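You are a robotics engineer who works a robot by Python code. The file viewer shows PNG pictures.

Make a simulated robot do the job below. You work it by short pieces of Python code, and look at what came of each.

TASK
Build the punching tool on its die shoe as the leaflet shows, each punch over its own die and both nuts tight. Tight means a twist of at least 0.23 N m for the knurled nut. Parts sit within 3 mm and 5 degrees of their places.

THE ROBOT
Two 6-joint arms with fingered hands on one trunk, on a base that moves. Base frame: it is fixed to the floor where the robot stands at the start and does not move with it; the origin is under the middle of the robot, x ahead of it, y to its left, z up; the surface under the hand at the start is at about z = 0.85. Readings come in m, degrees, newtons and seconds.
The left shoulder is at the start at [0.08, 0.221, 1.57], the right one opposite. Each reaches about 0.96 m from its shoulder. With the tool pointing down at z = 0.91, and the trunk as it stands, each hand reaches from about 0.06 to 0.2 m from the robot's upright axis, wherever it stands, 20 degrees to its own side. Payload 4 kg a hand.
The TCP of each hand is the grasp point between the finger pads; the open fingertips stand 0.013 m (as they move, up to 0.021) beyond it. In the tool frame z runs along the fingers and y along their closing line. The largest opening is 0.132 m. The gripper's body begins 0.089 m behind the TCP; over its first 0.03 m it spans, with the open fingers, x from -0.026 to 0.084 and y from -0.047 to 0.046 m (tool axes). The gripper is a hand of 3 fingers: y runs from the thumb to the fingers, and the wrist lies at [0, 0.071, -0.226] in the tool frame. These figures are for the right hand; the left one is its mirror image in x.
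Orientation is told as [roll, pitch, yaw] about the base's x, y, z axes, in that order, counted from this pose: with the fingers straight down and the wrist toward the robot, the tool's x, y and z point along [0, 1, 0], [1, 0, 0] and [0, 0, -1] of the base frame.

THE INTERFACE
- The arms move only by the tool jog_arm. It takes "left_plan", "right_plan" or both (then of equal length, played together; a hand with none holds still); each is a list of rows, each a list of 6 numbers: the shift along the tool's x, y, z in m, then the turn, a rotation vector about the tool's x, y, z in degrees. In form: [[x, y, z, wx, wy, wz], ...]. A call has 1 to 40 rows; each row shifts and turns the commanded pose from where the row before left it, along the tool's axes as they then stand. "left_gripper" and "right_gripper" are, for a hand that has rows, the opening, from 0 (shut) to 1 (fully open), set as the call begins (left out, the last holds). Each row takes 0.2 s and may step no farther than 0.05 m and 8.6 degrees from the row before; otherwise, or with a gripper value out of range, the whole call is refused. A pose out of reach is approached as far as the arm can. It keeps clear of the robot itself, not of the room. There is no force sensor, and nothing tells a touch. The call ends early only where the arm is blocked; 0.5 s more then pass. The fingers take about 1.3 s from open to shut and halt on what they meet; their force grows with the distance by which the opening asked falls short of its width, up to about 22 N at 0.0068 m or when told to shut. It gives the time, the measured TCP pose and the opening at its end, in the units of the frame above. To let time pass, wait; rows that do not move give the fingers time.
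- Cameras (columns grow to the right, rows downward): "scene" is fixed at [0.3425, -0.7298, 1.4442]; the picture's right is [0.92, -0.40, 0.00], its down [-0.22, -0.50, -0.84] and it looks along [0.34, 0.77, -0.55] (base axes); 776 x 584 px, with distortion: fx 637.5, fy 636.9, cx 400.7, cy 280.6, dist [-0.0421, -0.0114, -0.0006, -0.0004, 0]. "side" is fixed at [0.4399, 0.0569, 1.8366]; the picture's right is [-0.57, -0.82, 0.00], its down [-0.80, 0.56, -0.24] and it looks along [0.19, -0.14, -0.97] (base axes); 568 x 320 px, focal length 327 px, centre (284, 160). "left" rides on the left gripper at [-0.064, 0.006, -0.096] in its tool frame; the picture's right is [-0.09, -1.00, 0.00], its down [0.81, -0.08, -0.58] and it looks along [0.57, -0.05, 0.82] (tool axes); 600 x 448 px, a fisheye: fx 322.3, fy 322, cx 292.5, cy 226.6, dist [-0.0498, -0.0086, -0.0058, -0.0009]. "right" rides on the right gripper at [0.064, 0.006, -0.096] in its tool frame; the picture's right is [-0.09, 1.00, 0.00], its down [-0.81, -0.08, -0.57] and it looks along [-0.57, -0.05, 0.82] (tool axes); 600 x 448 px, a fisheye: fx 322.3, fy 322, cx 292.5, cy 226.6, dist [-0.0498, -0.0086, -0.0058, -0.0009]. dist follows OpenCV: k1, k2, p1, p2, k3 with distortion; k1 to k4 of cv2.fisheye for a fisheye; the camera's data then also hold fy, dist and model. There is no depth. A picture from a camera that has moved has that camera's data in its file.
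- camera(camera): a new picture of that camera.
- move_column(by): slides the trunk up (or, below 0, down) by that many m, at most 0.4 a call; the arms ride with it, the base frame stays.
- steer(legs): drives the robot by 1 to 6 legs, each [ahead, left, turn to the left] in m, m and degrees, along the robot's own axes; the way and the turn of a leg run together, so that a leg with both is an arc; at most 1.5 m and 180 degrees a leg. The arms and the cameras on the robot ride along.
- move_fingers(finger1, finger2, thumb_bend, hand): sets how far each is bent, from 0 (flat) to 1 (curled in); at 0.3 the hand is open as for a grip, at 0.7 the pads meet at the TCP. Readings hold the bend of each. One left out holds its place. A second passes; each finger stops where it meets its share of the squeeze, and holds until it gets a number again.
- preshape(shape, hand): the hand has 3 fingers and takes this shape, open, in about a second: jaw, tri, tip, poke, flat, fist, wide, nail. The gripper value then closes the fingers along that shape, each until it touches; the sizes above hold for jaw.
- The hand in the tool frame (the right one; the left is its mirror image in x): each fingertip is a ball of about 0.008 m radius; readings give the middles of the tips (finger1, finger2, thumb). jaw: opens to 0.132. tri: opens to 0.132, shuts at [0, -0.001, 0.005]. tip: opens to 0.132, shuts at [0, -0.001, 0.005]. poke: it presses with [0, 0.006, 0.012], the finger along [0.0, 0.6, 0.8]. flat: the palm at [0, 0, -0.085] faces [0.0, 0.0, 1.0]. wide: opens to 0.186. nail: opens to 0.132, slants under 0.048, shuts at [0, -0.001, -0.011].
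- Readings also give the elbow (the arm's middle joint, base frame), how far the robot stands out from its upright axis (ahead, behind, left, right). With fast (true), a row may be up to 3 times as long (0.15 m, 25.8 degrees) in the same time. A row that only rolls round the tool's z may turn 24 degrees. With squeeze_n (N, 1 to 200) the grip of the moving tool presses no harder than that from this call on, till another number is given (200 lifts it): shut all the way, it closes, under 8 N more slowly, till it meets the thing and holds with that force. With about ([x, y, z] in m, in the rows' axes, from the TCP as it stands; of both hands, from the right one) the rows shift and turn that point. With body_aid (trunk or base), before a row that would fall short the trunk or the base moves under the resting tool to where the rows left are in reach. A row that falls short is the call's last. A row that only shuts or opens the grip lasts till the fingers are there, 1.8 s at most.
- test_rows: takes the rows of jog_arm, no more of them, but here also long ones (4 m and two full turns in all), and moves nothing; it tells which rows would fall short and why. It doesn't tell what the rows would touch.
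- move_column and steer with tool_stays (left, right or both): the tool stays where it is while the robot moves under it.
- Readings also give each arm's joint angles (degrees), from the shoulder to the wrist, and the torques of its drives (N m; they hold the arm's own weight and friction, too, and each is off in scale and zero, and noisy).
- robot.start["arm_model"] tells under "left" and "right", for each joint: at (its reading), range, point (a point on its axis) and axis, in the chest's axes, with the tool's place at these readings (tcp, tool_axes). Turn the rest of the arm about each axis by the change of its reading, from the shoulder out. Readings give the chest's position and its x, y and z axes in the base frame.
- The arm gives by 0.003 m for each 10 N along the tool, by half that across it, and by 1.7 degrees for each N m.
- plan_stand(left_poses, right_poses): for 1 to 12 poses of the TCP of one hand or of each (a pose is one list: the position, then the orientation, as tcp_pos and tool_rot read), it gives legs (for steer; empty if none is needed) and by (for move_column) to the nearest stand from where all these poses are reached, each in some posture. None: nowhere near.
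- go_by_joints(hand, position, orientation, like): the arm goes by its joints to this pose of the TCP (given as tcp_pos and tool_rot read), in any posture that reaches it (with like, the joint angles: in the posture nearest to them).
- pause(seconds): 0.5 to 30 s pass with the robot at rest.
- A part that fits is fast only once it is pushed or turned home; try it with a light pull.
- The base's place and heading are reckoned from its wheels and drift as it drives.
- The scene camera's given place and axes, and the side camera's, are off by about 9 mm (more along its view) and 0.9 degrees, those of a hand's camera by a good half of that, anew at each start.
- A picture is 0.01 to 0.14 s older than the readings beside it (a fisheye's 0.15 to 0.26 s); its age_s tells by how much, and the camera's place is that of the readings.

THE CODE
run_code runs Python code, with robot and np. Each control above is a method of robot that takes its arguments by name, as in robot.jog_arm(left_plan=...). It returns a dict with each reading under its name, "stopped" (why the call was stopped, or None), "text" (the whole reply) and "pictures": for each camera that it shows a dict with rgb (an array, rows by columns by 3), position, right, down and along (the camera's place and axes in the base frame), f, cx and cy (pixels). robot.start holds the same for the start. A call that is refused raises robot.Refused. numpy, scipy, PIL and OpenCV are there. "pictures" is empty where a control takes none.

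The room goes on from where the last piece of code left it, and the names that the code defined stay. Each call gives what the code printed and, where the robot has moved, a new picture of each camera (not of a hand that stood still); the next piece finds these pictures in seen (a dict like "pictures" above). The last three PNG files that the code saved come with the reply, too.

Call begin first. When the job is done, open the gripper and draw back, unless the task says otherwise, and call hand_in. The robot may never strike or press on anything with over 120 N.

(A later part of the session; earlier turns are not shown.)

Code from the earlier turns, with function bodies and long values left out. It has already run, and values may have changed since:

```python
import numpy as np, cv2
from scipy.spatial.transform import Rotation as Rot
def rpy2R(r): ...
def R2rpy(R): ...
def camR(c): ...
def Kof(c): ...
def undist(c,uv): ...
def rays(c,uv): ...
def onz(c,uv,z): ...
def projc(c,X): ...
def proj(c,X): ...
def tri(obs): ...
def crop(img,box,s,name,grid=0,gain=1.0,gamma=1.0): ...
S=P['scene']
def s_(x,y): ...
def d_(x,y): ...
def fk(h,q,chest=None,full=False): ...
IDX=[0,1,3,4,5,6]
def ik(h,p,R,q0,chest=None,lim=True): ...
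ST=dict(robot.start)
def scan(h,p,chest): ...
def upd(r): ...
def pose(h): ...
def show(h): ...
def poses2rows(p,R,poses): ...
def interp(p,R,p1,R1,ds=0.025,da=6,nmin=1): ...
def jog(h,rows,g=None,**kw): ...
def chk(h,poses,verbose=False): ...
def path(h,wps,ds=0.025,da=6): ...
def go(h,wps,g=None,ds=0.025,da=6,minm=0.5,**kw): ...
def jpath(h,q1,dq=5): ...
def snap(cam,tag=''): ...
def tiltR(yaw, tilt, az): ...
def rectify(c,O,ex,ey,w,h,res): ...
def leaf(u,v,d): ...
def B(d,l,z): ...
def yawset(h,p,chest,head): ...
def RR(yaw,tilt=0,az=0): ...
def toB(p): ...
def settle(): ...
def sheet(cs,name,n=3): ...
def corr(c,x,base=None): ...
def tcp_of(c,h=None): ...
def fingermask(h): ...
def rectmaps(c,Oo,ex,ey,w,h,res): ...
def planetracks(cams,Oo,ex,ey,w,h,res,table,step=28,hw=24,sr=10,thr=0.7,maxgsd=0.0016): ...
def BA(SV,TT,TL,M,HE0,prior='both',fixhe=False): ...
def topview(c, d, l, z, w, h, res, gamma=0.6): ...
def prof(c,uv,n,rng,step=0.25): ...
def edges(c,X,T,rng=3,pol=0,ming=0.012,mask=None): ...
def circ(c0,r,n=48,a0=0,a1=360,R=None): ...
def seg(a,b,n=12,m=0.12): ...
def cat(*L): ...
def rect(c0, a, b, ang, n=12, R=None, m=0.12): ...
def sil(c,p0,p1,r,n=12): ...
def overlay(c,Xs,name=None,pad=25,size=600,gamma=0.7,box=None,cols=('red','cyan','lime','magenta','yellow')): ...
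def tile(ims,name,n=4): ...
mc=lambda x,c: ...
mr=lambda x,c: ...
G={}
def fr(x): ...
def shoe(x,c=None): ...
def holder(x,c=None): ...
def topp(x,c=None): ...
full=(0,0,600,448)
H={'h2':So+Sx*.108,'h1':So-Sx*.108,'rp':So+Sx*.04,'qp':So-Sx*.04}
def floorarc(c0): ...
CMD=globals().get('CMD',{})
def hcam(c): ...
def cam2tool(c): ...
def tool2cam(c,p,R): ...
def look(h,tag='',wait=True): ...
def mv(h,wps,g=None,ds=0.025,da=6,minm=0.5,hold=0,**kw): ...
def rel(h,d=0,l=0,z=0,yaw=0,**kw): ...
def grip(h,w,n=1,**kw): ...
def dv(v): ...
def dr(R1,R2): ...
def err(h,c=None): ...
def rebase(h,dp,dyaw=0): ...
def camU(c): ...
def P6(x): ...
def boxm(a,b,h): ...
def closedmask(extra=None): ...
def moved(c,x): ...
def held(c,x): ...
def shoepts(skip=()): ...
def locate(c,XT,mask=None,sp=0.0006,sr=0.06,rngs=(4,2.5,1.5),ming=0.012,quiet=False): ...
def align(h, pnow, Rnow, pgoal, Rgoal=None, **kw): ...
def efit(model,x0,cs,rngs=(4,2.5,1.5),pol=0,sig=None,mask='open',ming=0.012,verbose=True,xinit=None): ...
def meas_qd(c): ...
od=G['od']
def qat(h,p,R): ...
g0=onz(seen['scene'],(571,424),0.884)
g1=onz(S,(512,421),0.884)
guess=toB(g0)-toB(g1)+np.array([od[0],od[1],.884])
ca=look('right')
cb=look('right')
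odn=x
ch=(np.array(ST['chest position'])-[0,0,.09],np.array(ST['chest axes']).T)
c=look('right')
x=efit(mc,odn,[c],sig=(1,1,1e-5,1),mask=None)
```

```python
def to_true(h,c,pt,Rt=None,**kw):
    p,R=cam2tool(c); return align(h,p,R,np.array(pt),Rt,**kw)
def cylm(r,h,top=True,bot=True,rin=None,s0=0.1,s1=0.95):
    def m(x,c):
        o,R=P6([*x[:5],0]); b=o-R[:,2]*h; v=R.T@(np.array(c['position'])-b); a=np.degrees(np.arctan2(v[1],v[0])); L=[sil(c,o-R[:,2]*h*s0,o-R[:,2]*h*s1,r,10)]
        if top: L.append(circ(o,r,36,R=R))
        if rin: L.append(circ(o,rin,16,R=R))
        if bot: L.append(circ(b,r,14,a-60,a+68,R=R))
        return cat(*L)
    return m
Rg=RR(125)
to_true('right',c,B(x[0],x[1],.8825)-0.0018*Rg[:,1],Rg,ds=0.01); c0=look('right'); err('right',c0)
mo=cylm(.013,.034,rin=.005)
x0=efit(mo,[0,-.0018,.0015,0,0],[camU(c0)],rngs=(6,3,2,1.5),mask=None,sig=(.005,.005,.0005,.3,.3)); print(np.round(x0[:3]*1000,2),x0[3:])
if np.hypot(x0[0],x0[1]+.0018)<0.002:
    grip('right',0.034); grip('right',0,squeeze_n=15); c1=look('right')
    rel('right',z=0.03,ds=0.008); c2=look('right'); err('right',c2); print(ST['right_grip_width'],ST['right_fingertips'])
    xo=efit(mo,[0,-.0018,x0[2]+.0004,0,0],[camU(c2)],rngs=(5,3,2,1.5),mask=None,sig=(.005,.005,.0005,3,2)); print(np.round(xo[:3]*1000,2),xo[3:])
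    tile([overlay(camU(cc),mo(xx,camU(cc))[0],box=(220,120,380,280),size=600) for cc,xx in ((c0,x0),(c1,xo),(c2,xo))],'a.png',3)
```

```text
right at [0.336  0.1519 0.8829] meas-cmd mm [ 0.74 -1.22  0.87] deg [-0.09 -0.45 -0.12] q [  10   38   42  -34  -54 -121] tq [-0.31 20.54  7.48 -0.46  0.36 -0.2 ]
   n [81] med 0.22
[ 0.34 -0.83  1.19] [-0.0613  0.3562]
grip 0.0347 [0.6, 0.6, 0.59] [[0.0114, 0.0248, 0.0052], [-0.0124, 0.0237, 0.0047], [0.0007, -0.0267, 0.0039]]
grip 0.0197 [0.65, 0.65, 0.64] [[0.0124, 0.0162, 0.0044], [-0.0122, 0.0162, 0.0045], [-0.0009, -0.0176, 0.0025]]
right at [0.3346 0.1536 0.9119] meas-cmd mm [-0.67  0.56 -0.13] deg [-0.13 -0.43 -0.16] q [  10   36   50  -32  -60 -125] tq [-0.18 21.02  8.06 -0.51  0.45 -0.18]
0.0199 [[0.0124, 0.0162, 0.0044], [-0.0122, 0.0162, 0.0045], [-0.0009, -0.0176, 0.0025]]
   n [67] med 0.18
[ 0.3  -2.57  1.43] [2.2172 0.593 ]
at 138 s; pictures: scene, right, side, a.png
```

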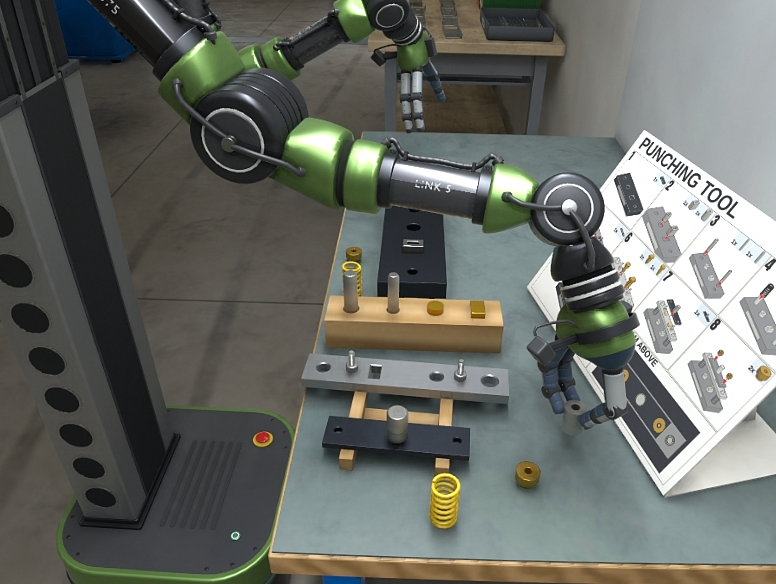

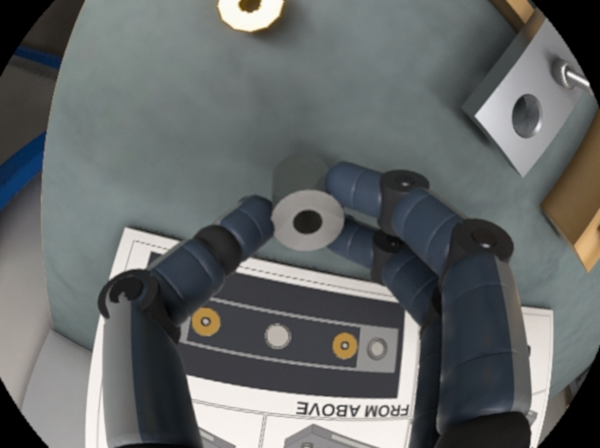

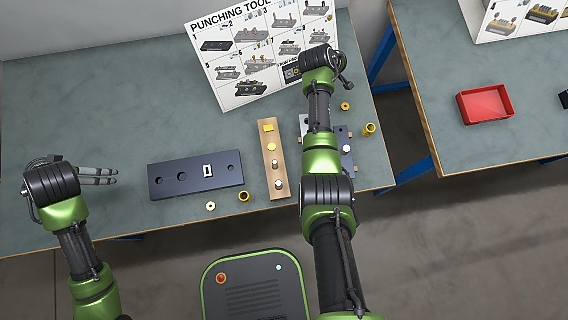

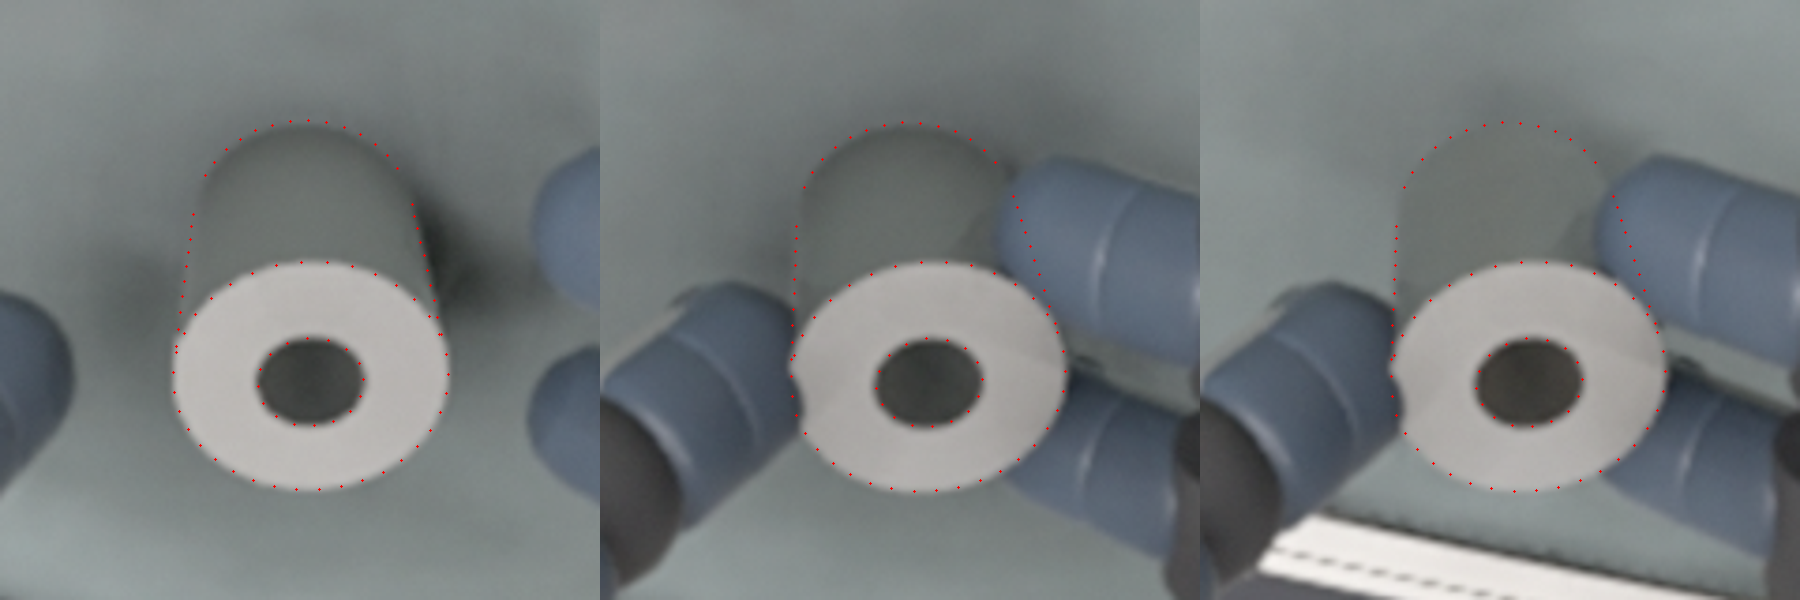

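```python
def column(by):
    upd(robot.move_column(by=by)); 
    for h in CMD: CMD[h]=(CMD[h][0]+[0,0,by],CMD[h][1])
mv('right',[(B(.33,.153,.95),Rg),(B(.27,.17,.96),Rg)])
column(0.09); c=look('right'); err('right',c); CMD['right']=cam2tool(c)
mv('right',[(B(.22,.42,1.04),RR(125)),(B(.15,.62,1.0),RR(125)),(H['rp']+[0,0,.055],RR(125),0.02)],ds=0.03)
mko=closedmask([(265,145),(340,145),(350,260),(262,260)])
def Rup(Ro):  # the nearest upright frame
    z=Ro[:,2]; ax=np.cross(z,[0,0,1]); s=np.linalg.norm(ax)
    return Rot.from_rotvec(ax/(s+1e-12)*np.arcsin(s)).as_matrix()@Ro
def meas_od(c):
    cl=locate(c,shoepts(['qp']),mko)
    x=efit(mo,xo,[camU(c)],rngs=(3,2,1.5),mask=None,sig=(.005,.005,.0004,1,1)); print(np.round(x[:3]*1000,2),x[3:])
    o,Ro=held(cl,[*x,0]); bot=o-Ro[:,2]*.034
    print('bottom-pocket',dv(bot-H['rp']),'tilt',dr(Ro,Rup(Ro))); return bot,Ro,cl,x
c=look('right'); bot,Ro,cl,x=meas_od(c); err('right',cl)
align('right',bot,Ro,H['rp']+[0,0,.008],Rup(Ro),ds=0.005); c=look('right'); bot,Ro,cl,x=meas_od(c); err('right',cl)
align('right',bot,Ro,H['rp']+[0,0,.003],None,ds=0.003); c=look('right'); bot,Ro,cl,x=meas_od(c); err('right',cl)
tile([overlay(cl,[shoepts()[0]],box=(220,110,380,270),size=800,gamma=0.5),overlay(camU(c),mo(x,camU(c))[0],box=(220,110,380,270),size=800,gamma=0.5)],'a.png')
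```

```text
right at [0.2689 0.1703 1.0493] meas-cmd mm [-1.12  0.25 -0.69] deg [-0.03 -0.09  0.02] q [  10   23   80  -28  -74 -134] tq [-0.08 17.54  7.22 -0.58  0.63 -0.13]
   locate n 87 med px 0.28 shift [-1.   -0.09  0.42] [-0.    0.01 -0.01]
   n [69] med 0.17
[ 0.27 -1.55  1.4 ] [0.8422 1.3265]
bottom-pocket [ 0.6   1.06 21.63] tilt [-0.09 -1.62  0.  ]
right at [0.1353 0.632  0.9333] meas-cmd mm [ 0.75 -0.01 -0.79] deg [-0.16 -0.05 -0.01] q [-44  26  55 -40 -89 -77] tq [-1.05 18.06  7.35 -0.59 -0.03 -0.07]
   locate n 80 med px 0.33 shift [-0.78 -0.08  0.16] [ 0.01  0.   -0.03]
   n [76] med 0.16
[ 0.29 -1.56  1.43] [1.0308 1.3997]
bottom-pocket [ 0.19 -1.21  7.86] tilt [ 0.12 -0.04 -0.  ]
right at [0.1358 0.6296 0.9195] meas-cmd mm [ 0.9  -1.27 -0.99] deg [0.07 0.08 0.03] q [-44  28  50 -38 -87 -77] tq [ 0.1  18.17  7.46 -0.72 -0.15 -0.26]
   locate n 75 med px 0.24 shift [-0.09  0.24 -0.83] [ 0.01 -0.   -0.03]
   n [76] med 0.15
[ 0.31 -1.56  1.46] [1.0722 1.402 ]
bottom-pocket [-0.86  0.82  3.74] tilt [ 0.12 -0.07 -0.  ]
right at [0.1347 0.6316 0.9154] meas-cmd mm [ 0.03 -0.44 -0.28] deg [0.11 0.07 0.03] q [-44  28  48 -38 -86 -76] tq [-0.42 18.45  7.04 -0.55 -0.1  -0.12]
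at 150 s; pictures: scene, right, left, side, a.png
```

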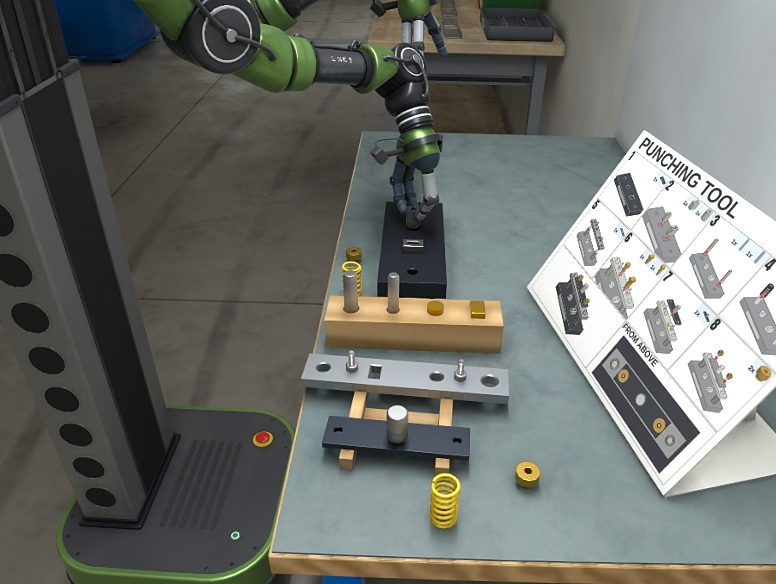

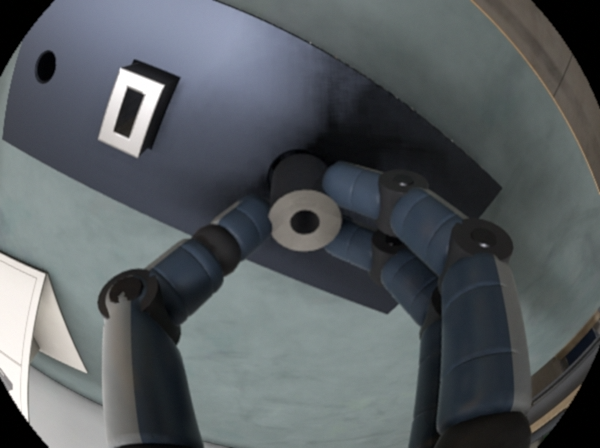

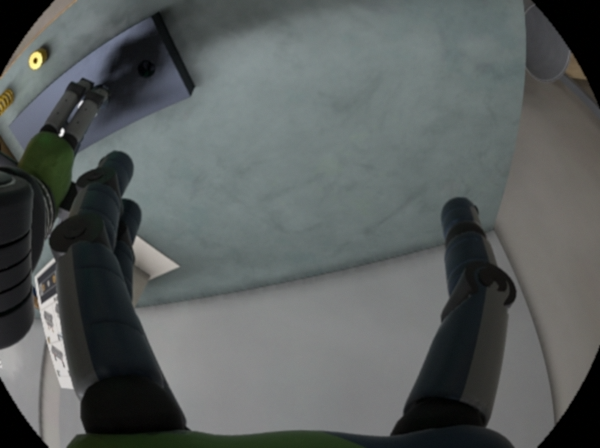

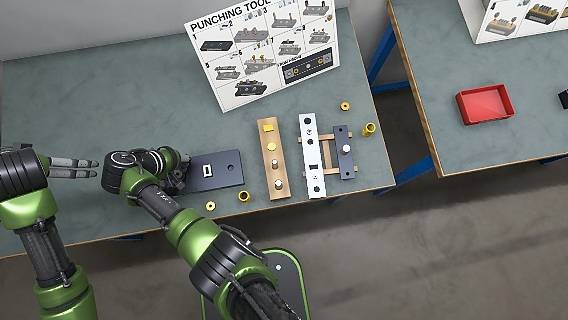

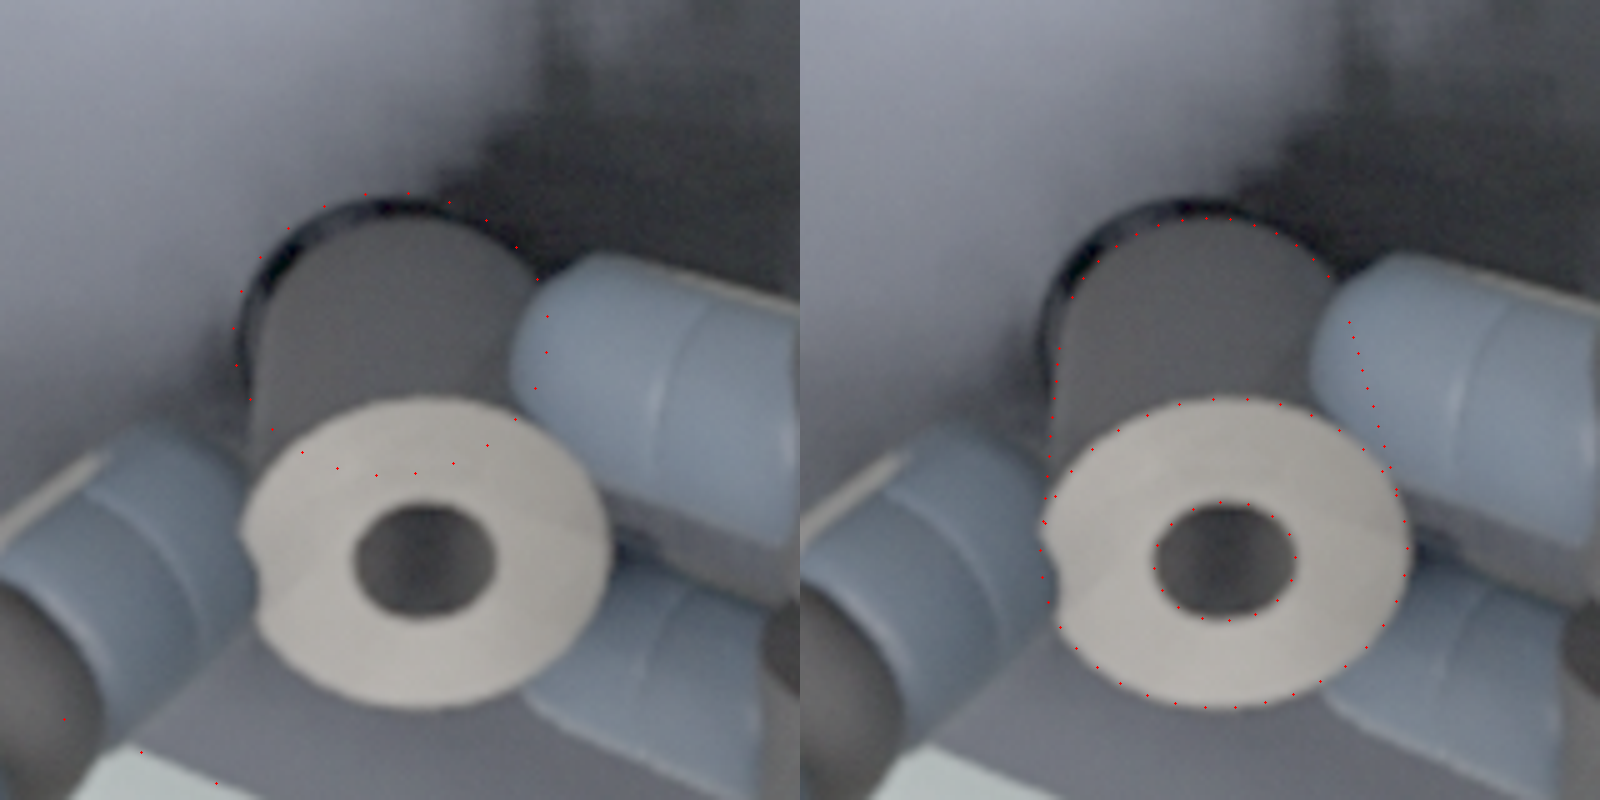

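```python
for k in range(4):
    if np.linalg.norm((bot-H['rp'])[:2])<0.0006: break
    align('right',bot,Ro,np.r_[(H['rp']*0.8+bot*0.2)[:2],H['rp'][2]+0.0025],None,ds=0.003,hold=1); c=look('right'); bot,Ro,cl,x=meas_od(c)
err('right',cl)
ims=[]
if np.linalg.norm((bot-H['rp'])[:2])<0.0009:
    rel('right',z=-0.008,ds=0.002); c=look('right'); bot,Ro,cl,x=meas_od(c); err('right',cl); ims.append(crop(c,(220,110,380,270),5,None,gamma=0.5))
    if abs(x[2]-0.0014)<0.001 and bot[2]<H['rp'][2]-0.003:
        align('right',bot,Ro,H['rp']+[0,0,-.016],None,ds=0.002); c=look('right'); bot,Ro,cl,x=meas_od(c); err('right',cl); ims.append(crop(c,(220,110,380,270),5,None,gamma=0.5))
    tile(ims,'a.png')
```

```text
locate n 73 med px 0.23 shift [-0.38  0.26 -0.34] [ 0.01 -0.   -0.01]
   n [75] med 0.17
[ 0.11 -1.42  1.62] [0.5533 0.3187]
bottom-pocket [ 0.01 -0.24  2.53] tilt [-0.09  1.15  0.  ]
right at [0.1361 0.6307 0.914 ] meas-cmd mm [ 0.7  -0.72 -0.41] deg [ 0.09  0.1  -0.02] q [-44  29  48 -38 -86 -76] tq [-0.43 18.78  7.48 -0.57 -0.05 -0.12]
   locate n 71 med px 0.22 shift [-0.31  0.25 -0.68] [ 0.02 -0.   -0.02]
   n [73] med 0.23
[ 0.07 -1.39  1.53] [0.6667 1.5829]
bottom-pocket [ 0.77  0.04 -5.64] tilt [0.55 0.05 0.  ]
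right at [0.1361 0.6306 0.9059] meas-cmd mm [ 0.75 -0.82 -0.48] deg [0.1  0.11 0.03] q [-44  29  45 -38 -84 -75] tq [-0.29 18.19  6.88 -0.58 -0.19 -0.23]
   locate n 62 med px 0.29 shift [-0.28  0.06 -0.9 ] [ 0.01  0.01 -0.02]
   n [64] med 0.21
[ 0.43 -1.7   1.65] [2.0864 1.4893]
bottom-pocket [ -0.1    0.04 -14.43] tilt [-0.66 -0.74 -0.  ]
right at [0.1353 0.6313 0.897 ] meas-cmd mm [ 0.66 -0.1   0.95] deg [0.1  0.05 0.04] q [-44  30  42 -39 -83 -73] tq [-0.45 17.36  6.1  -0.35 -0.25 -0.32]
at 155 s; pictures: scene, right, side, a.png
```

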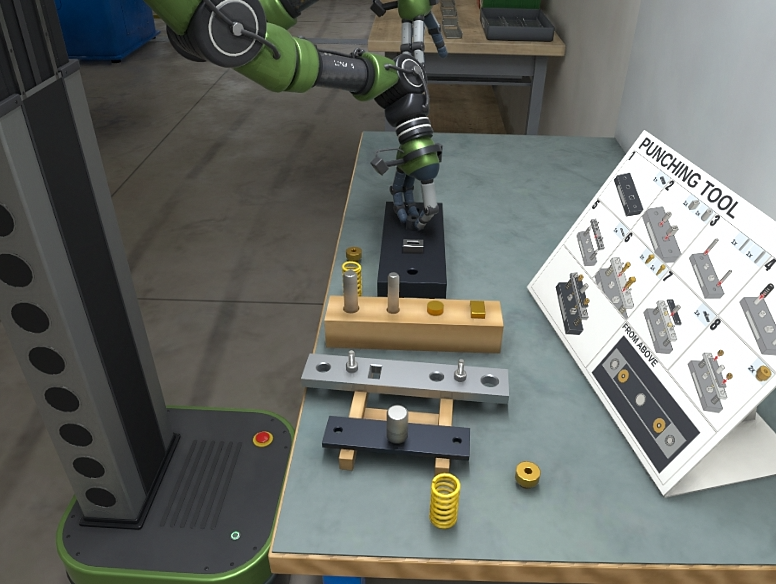

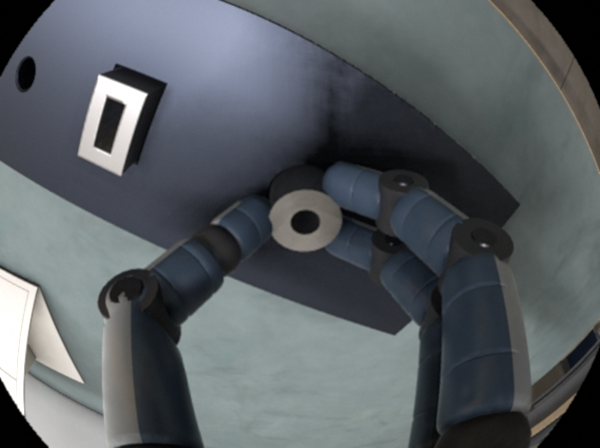

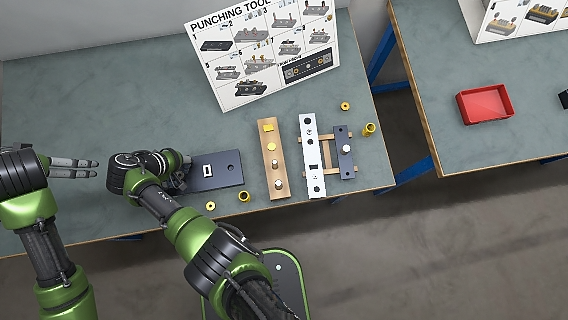

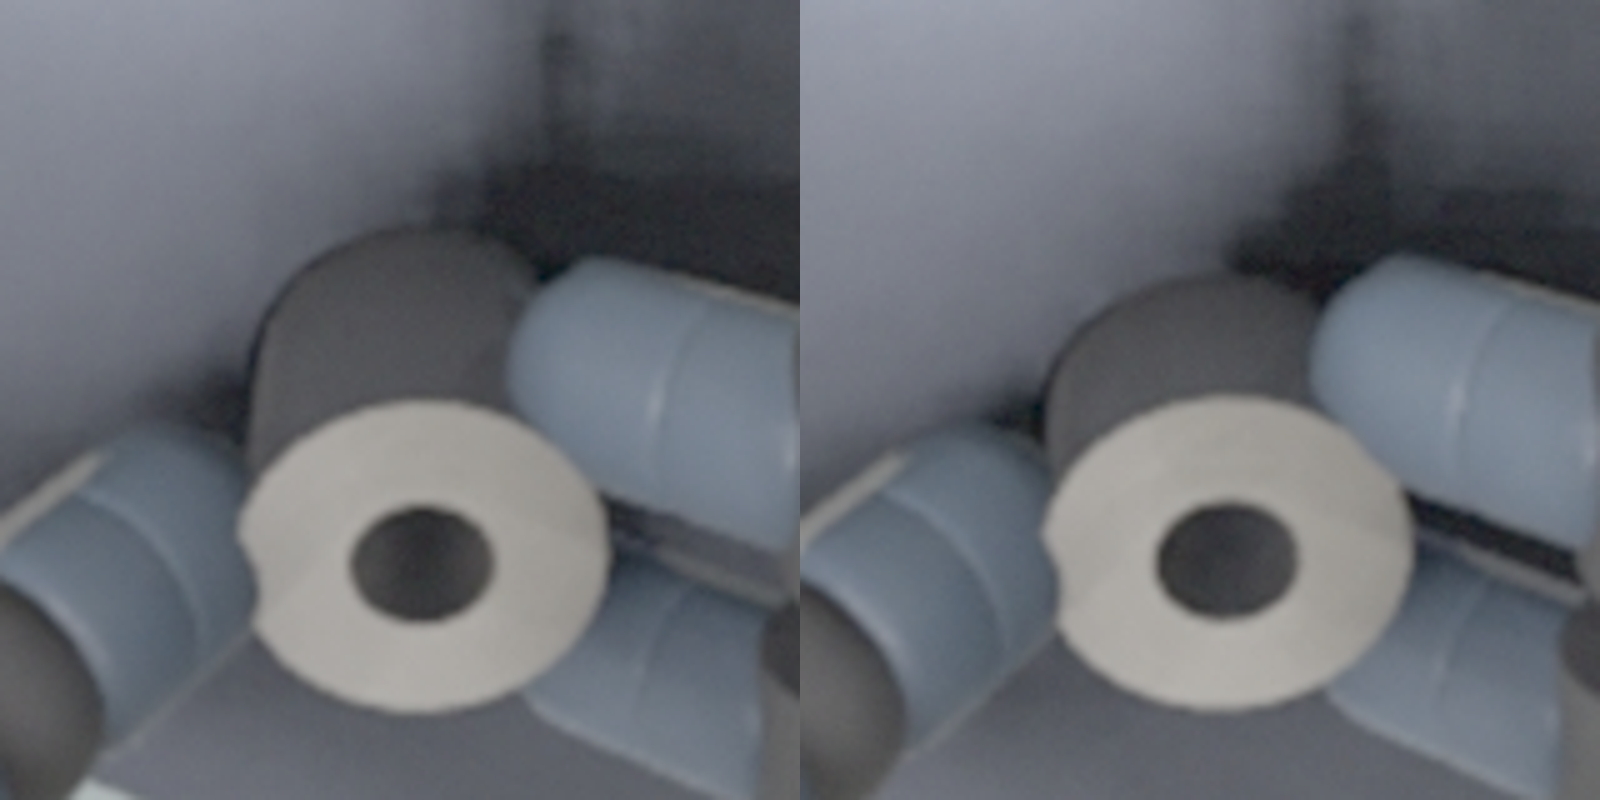

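```python
rel('right',z=-0.0015,ds=0.001,hold=1); c=look('right'); bot,Ro,cl,x=meas_od(c); err('right',cl)
grip('right',0.045,n=2); rel('right',z=0.05,ds=0.01,g=1); v1=look('right')
mv('right',[(B(.12,.58,.96),RR(100))]); v2=look('right')
mv('right',[(B(.08,.58,.96),RR(100,12,0))]); v3=look('right')
mv('right',[(B(.14,.56,.96),RR(180))]); v4=look('right')
vs=[locate(v,shoepts(['qp','rp']),fingermask('right')) for v in (v1,v2,v3,v4)]
xr=efit(mc,[*toB(H['rp'])[:2],.897,.013],vs); print(xr,toB(H['rp']))
xq=efit(mr,[*toB(H['qp'])[:2],.897,.0338,.0219,.7],vs); print(xq,toB(H['qp']))
tile([overlay(v,[mc(xr,0)[0],mr(xq,0)[0]],size=800,gamma=0.6) for v in vs],'a.png',2)
```

```text
locate n 60 med px 0.25 shift [-0.22 -0.03 -0.43] [-0.    0.   -0.01]
   n [64] med 0.21
[ 0.43 -1.73  1.66] [1.94   0.9467]
bottom-pocket [ -0.15  -0.05 -16.99] tilt [-0.86 -0.23  0.  ]
right at [0.1355 0.6313 0.8944] meas-cmd mm [ 0.92 -0.11 -0.12] deg [0.1  0.03 0.01] q [-44  31  41 -39 -82 -73] tq [-0.35 18.46  7.16 -0.46 -0.19 -0.24]
grip 0.0454 [0.57, 0.57, 0.56] [[0.0125, 0.0302, 0.0052], [-0.0121, 0.0296, 0.0055], [-0.0008, -0.0319, 0.0041]]
   locate n 138 med px 0.22 shift [-0.77  0.03 -0.44] [ 0.01  0.02 -0.03]
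   locate n 111 med px 0.25 shift [0.26 0.09 0.3 ] [-0.01 -0.02 -0.03]
   locate n 116 med px 0.21 shift [ 0.07  0.38 -0.48] [ 0.02 -0.02  0.  ]
   locate n 130 med px 0.18 shift [-0.05  0.09  0.29] [ 0.02 -0.01  0.03]
   n [48, 48, 48, 48] med 0.09
[0.1342 0.632  0.8934 0.0132] [0.1345 0.632  0.8791]
   n [48, 48, 48, 48] med 0.34
[0.1359 0.5519 0.8931 0.034  0.0221 0.5788] [0.1355 0.552  0.8791]
at 167 s; pictures: scene, right, side, a.png
```

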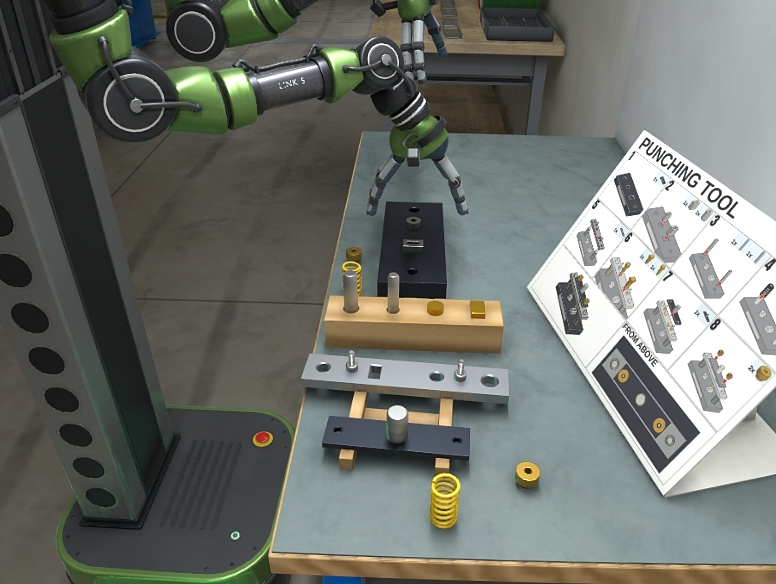

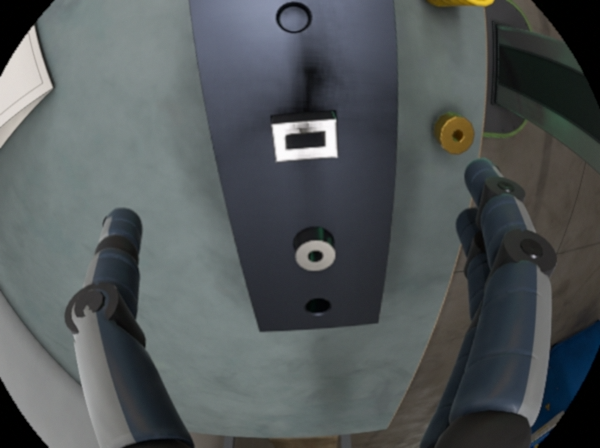

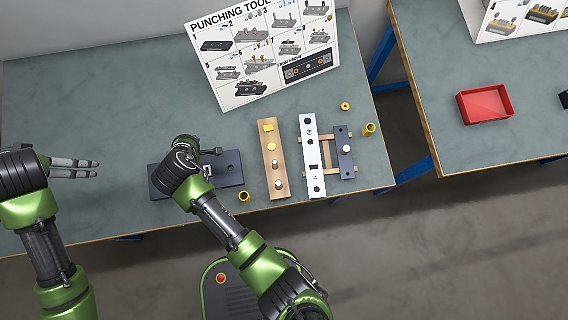

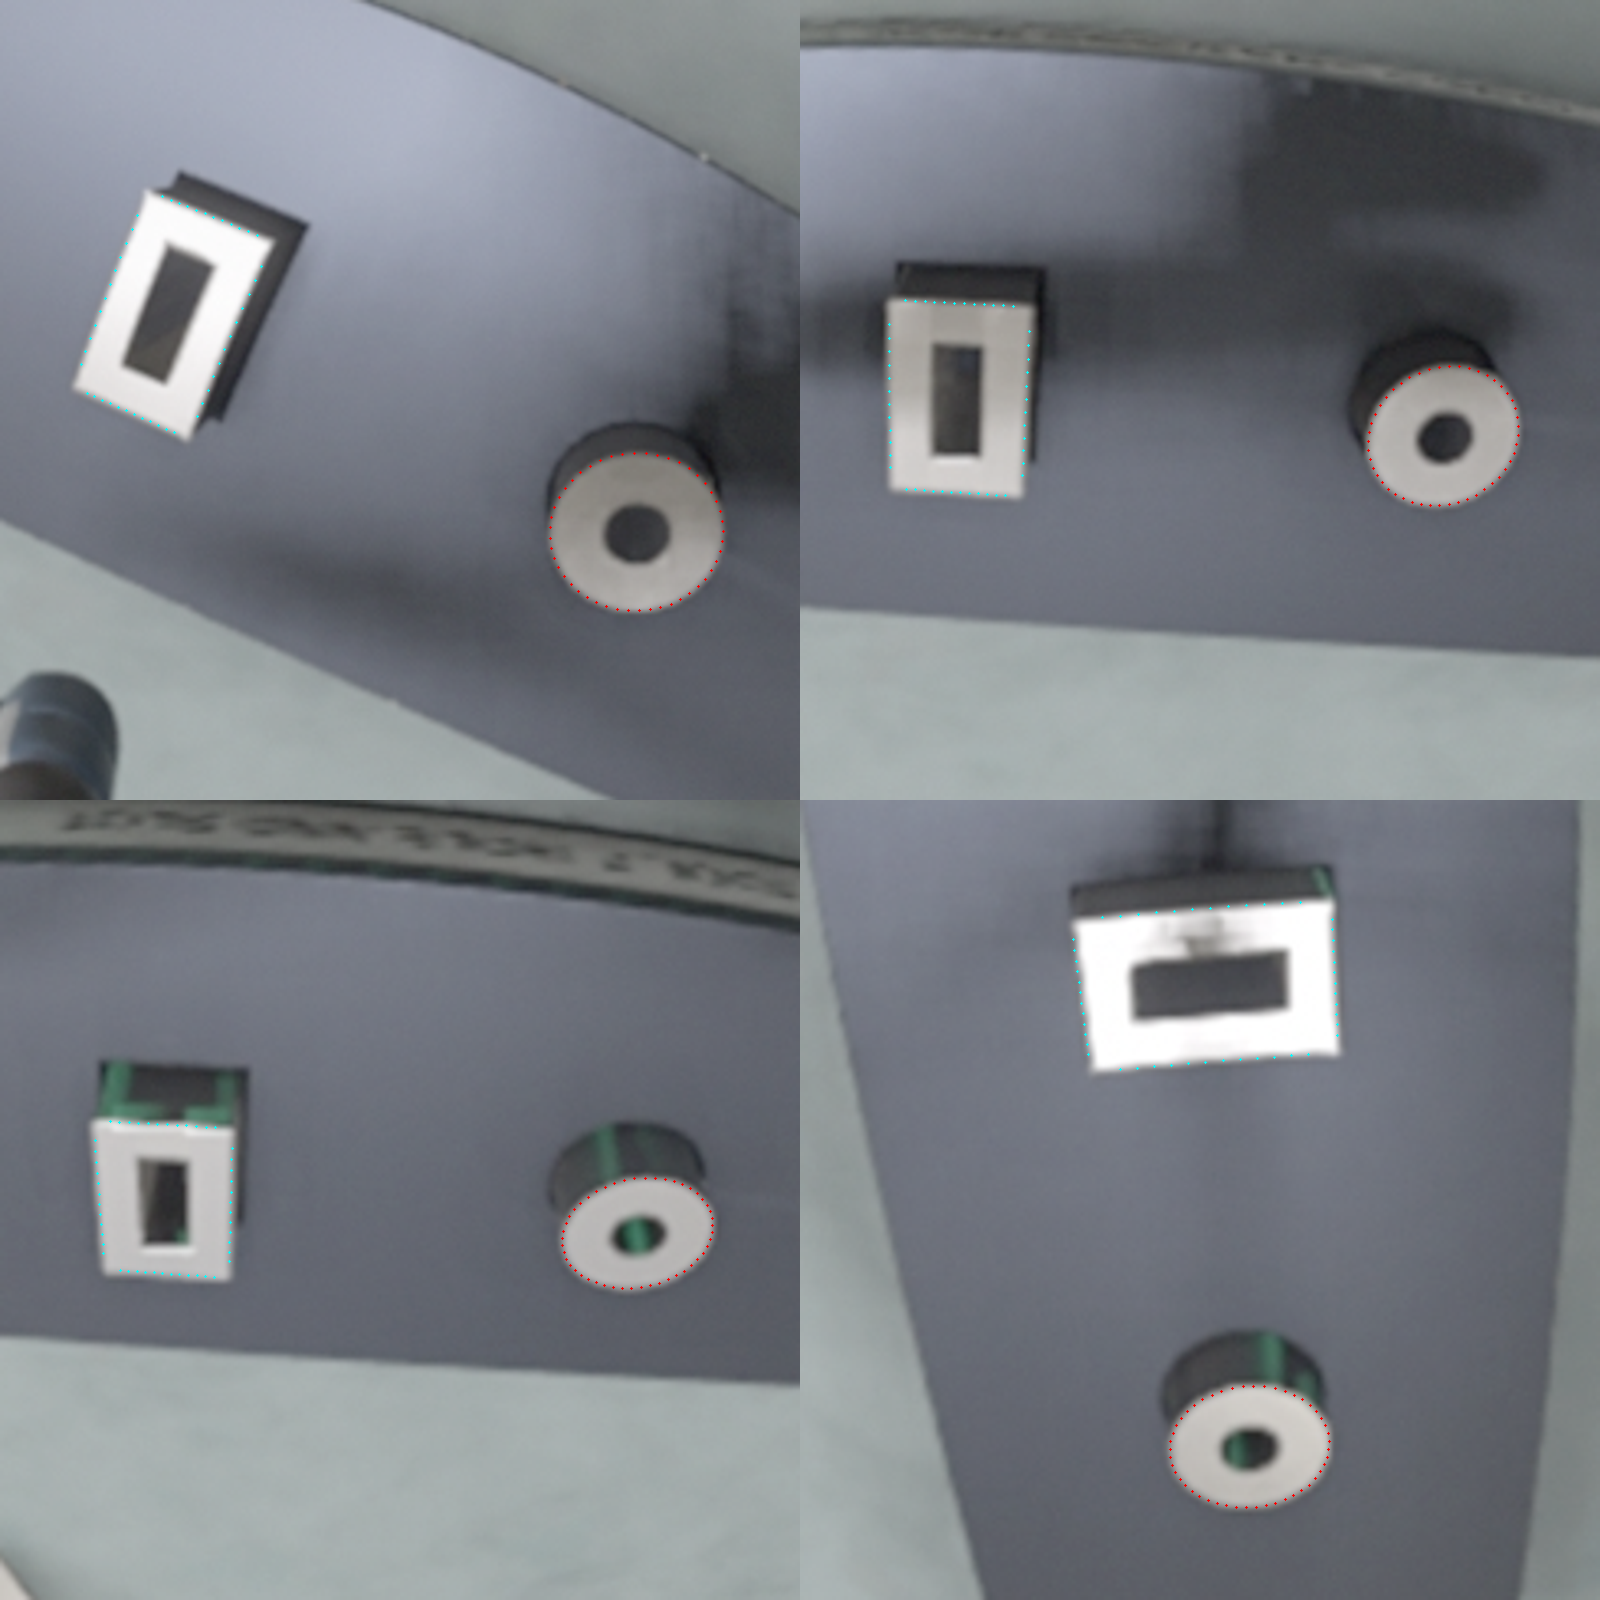

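```python
G['rdie']=xr; G['qdie']=xq
tL=np.array([-0.064,0.006,-0.096])
def leftpose(cd,cl_,cz,az,tilt):
    # camera at (cd,cl,cz), looking toward bench azimuth az; tool leaned by tilt
    R=RR(az-90,tilt,az); return B(cd,cl_,cz)-R@tL,R
qL=ST['left_joint angles']
for args in ((0.0,0.90,0.99,-60,30),(0.02,0.92,0.98,-65,35),(-0.03,0.86,0.99,-50,30),(-0.05,0.82,0.99,-45,25),(0.06,0.95,0.98,-75,35)):
    p,R=leftpose(*args); q,e=ik('left',p,R,qL); _,_,pts=fk('left',q,full=True); print(args,toB(p),np.round(q),round(e,4),'wrist',toB(pts[5]),'elbow',toB(pts[3]))
for y in (100,125,150):
  for z in (.96,1.0):
    q,e=ik('right',B(.134,.70,z),RR(y),ST['right_joint angles']); _,_,pts=fk('right',q,full=True); print(y,z,np.round(q),round(e,4),'wrist',toB(pts[5]),'elbow',toB(pts[3]))
```

```text
(0.0, 0.9, 0.99, -60, 30) [0.0569 0.8134 0.9389] [  23.  -18.    0.  104.   24.  -44. -172.] 0.0434 wrist [-0.0547  0.8626  1.1399] elbow [-0.3657  0.728   1.1999]
(0.02, 0.92, 0.98, -65, 35) [0.0709 0.8251 0.9381] [  23.  -14.    0.  102.   26.  -47. -172.] 0.1421 wrist [-0.0305  0.8714  1.1441] elbow [-0.3435  0.738   1.1954]
(-0.03, 0.86, 0.99, -50, 30) [0.0411 0.7846 0.9389] [  18.  -24.    0.  108.   11.  -36. -152.] 0.0 wrist [-0.0856  0.8255  1.1342] elbow [-0.4054  0.7241  1.2106]
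(-0.05, 0.82, 0.99, -45, 25) [0.0239 0.7545 0.93  ] [   3.  -27.    0.  109.  -17.  -39. -120.] 0.0 wrist [-0.0935  0.7719  1.1345] elbow [-0.4271  0.7525  1.2164]
(0.06, 0.95, 0.98, -75, 35) [0.0936 0.8477 0.9381] [  21.   -8.    0.   99.   24.  -53. -172.] 0.2687 wrist [0.0159 0.8782 1.1614] elbow [-0.3041  0.7553  1.1914]
100 0.96 [-48.  52.   0.  12. -31. -91. -46.] 0.0012 wrist [0.1214 0.7693 1.1859] elbow [-0.0758  0.5543  1.3684]
100 1.0 [ -48.   42.    0.   39.  -32. -106.  -54.] 0.0 wrist [0.1217 0.7696 1.2257] elbow [-0.1027  0.5247  1.3154]
125 0.96 [-49.  37.   0.  41. -39. -90. -72.] 0.0 wrist [0.0934 0.7579 1.1857] elbow [-0.1221  0.5119  1.2926]
125 1.0 [-49.  35.   0.  52. -39. -96. -77.] 0.0 wrist [0.0934 0.7579 1.2257] elbow [-0.1303  0.5025  1.2815]
150 0.96 [-49.  29.   0.  54. -40. -78. -95.] 0.0 wrist [0.0727 0.7353 1.1856] elbow [-0.1482  0.4824  1.2606]
150 1.0 [-49.  28.   0.  63. -39. -84. -99.] 0.0 wrist [0.0727 0.7353 1.2256] elbow [-0.1528  0.4772  1.2558]
at 167 s; pictures: none, as the robot has not moved
```

```python
CMD['left']=pose('left')
mv('left',[(B(.10,1.02,1.08),RR(-125,15,0))],ds=0.03); show('left')
PV=[]
for v,Rv in (((.10,.47,1.0),RR(130)),((.06,.38,1.02),RR(110,5,0)),((.06,.33,1.01),RR(140)),((.10,.30,1.01),RR(155)),((.05,.35,1.02),RR(100,15,0))):
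    try: mv('right',[(B(*v),Rv)]); PV.append(look('right')); err('right',PV[-1])
    except Exception as ex: print(v,ex)
sheet(PV,'a.png',3)
```

```text
left t 169.9 p [0.9005, 0.5686, 1.0796] r [12.3, 8.6, -149.2] w 0.1319 q [35.1, -2.5, 0.0, 115.0, -7.3, -63.0, -155.3] tq [-1.53, 11.92, -1.74, 6.44, 0.02, 1.0, 0.37]
right at [0.0994 0.4687 1.0003] meas-cmd mm [-0.57 -1.31  0.31] deg [-0.03 -0.32 -0.04] q [ -31    3   99  -40  -93 -104] tq [-0.5  11.28  7.34 -0.56  0.22 -0.09]
right at [0.0607 0.3803 1.0207] meas-cmd mm [0.66 0.29 0.69] deg [-0.06 -0.16 -0.15] q [ -23   -7  112  -43 -100  -95] tq [-0.58  6.65  7.41 -0.61  0.24 -0.11]
right at [0.0612 0.3305 1.0097] meas-cmd mm [ 1.21  0.54 -0.31] deg [ 0.07 -0.31 -0.14] q [ -11  -12  116  -31  -77 -129] tq [-0.23  5.31  7.66 -0.46  0.45 -0.11]
right at [0.1004 0.299  1.0096] meas-cmd mm [ 0.35 -0.99 -0.37] deg [-0.03 -0.3  -0.1 ] q [  -2   -9  112  -19  -68 -151] tq [-0.03  6.46  7.68 -0.39  0.48 -0.13]
right at [0.0502 0.349  1.0199] meas-cmd mm [ 0.17 -1.02 -0.14] deg [-0.13 -0.28 -0.18] q [-21 -14 117 -45 -96 -81] tq [ 0.68  5.32  6.79 -0.62  0.43 -0.1 ]
at 182 s; pictures: scene, right, left, side, a.png
```

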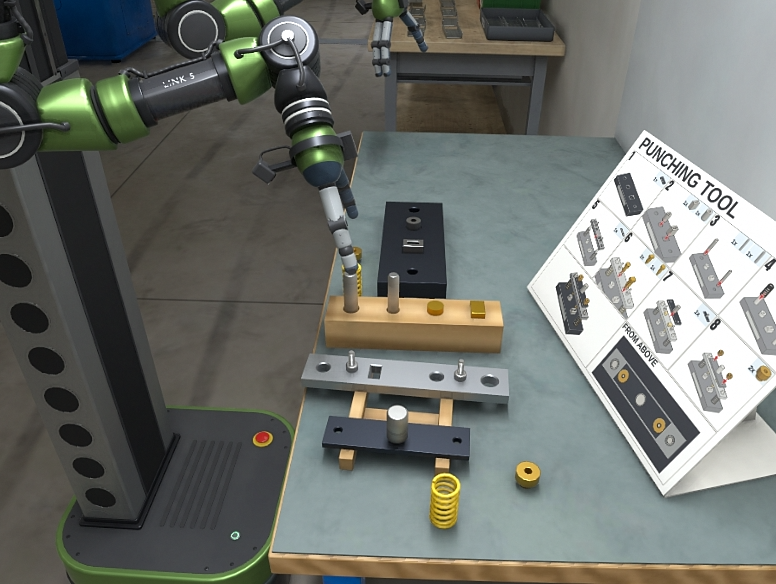

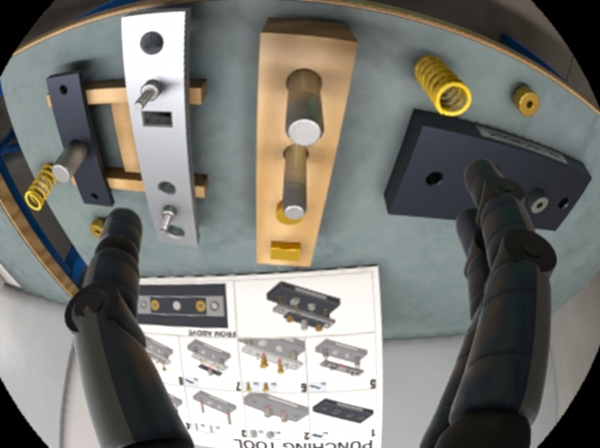

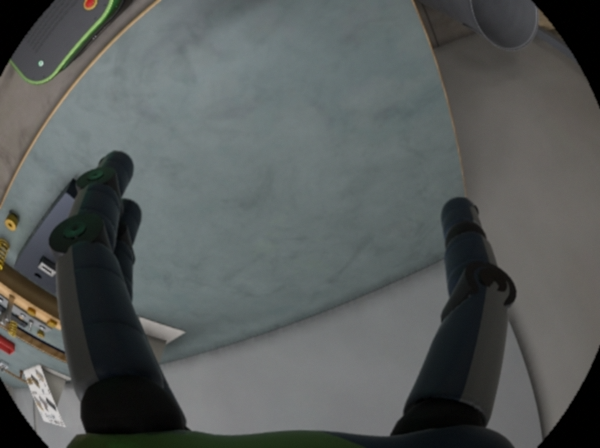

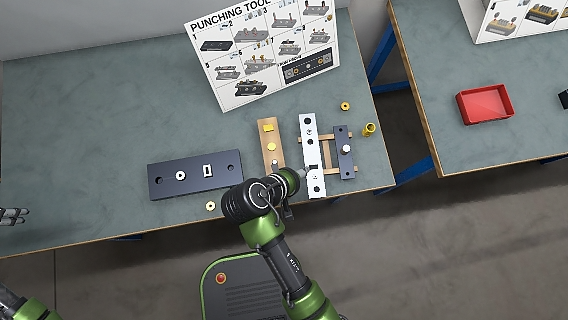

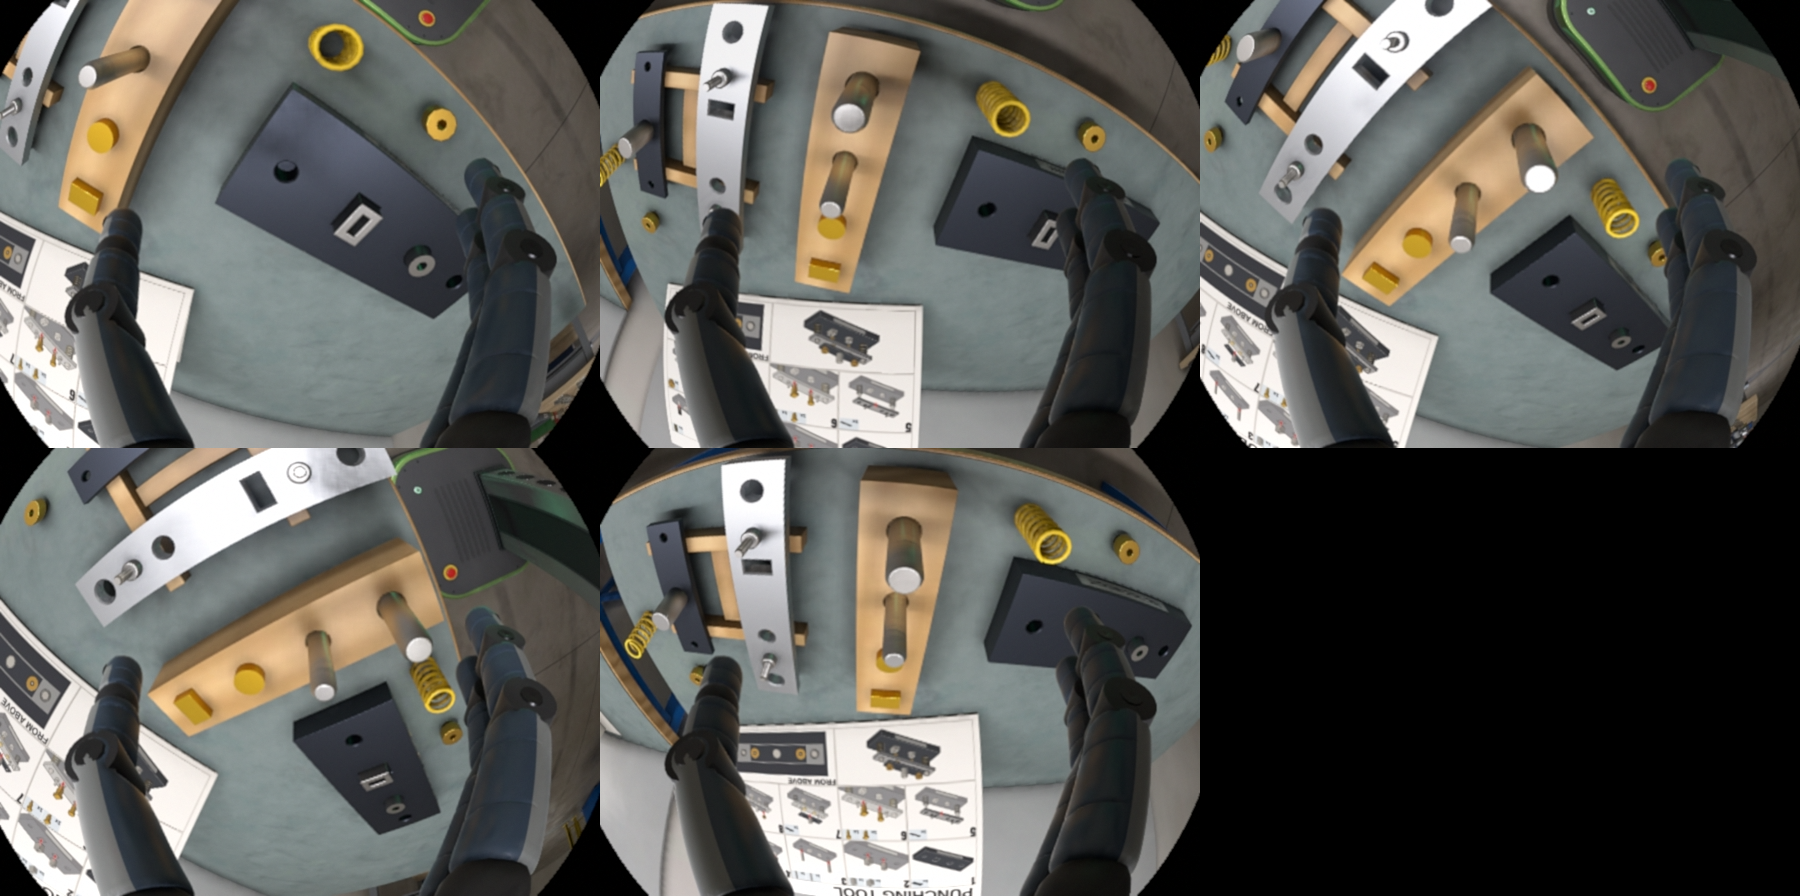

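```python
def statics(keys):
    L=[]
    for k in keys:
        if k=='shoe': L.append(shoepts(['qp','rp']))
        if k=='holder': L.append(holder(G['holder']))
        if k=='block': L.append(rect(B(*G['block'][:3]),*G['block'][3:6],30,m=0.03))
        if k=='top': L.append(topp(G['top']))
        if k=='dies': L+= [mc(G['rdie'],0),mr(G['qdie'],0)]
    return cat(*L)
PL=[locate(v,statics(['shoe','holder','block','dies']),fingermask('right')) for v in PV]
def pil(x,c):  # d,l,ztop,r,rtop, base d, base l
    t=B(*x[:3]); b=B(x[5],x[6],0.902); a=(t-b)/np.linalg.norm(t-b)
    return cat(circ(t,x[4],30),sil(c,t-a*0.008,b,x[3],14))
ims=[]
for k,uvs,r in (('pil2',{1:(249,117),2:(340,178),3:(418,201),4:(304,131)},.0095),('pil1',{0:(88,76),1:(231,210),2:(261,243),3:(324,243),4:(294,211)},.0075)):
    X,e=tri([(PL[i],uv) for i,uv in uvs.items()]); X=toB(X); print(k,X,e)
    G[k]=efit(pil,[*X,r,r-.0015,X[0],X[1]],[PL[i] for i in uvs],rngs=(3,2,1.5)); print(G[k])
    ims+=[overlay(PL[i],pil(G[k],PL[i])[0],size=450,pad=12) for i in list(uvs)[-4:]]
X,e=tri([(PL[i],uv) for i,uv in {0:(339,47),1:(411,118),2:(422,222),3:(440,250),4:(454,98)}.items()]); print(toB(X),e)
tile(ims,'a.png',4)
```

```text
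locate n 369 med px 0.24 shift [ 0.56 -0.53 -0.54] [ 0.01 -0.01 -0.08]
   locate n 362 med px 0.22 shift [-0.93 -0.23  0.24] [-0.02 -0.01  0.  ]
   locate n 503 med px 0.21 shift [-0.79 -0.57  0.13] [-0.06  0.01 -0.03]
   locate n 553 med px 0.16 shift [-0.75 -0.02  0.63] [-0.02  0.01 -0.04]
   locate n 503 med px 0.21 shift [-0.87  0.21 -0.33] [-0.03  0.   -0.01]
pil2 [0.0515 0.351  0.9585] [0.0002, 0.0002, 0.0004, 0.0002]
   n [58, 58, 58, 58] med 0.21
[0.0516 0.3509 0.9592 0.0099 0.0079 0.0515 0.3508]
pil1 [0.1118 0.3513 0.9584] [0.0001, 0.0006, 0.0003, 0.0003, 0.0001]
   n [58, 58, 58, 58, 58] med 0.2
[0.1117 0.3511 0.9593 0.0079 0.006  0.1118 0.3511]
[0.0404 0.4559 0.9012] [0.0003, 0.0004, 0.0001, 0.001, 0.0008]
at 182 s; pictures: a.png
```

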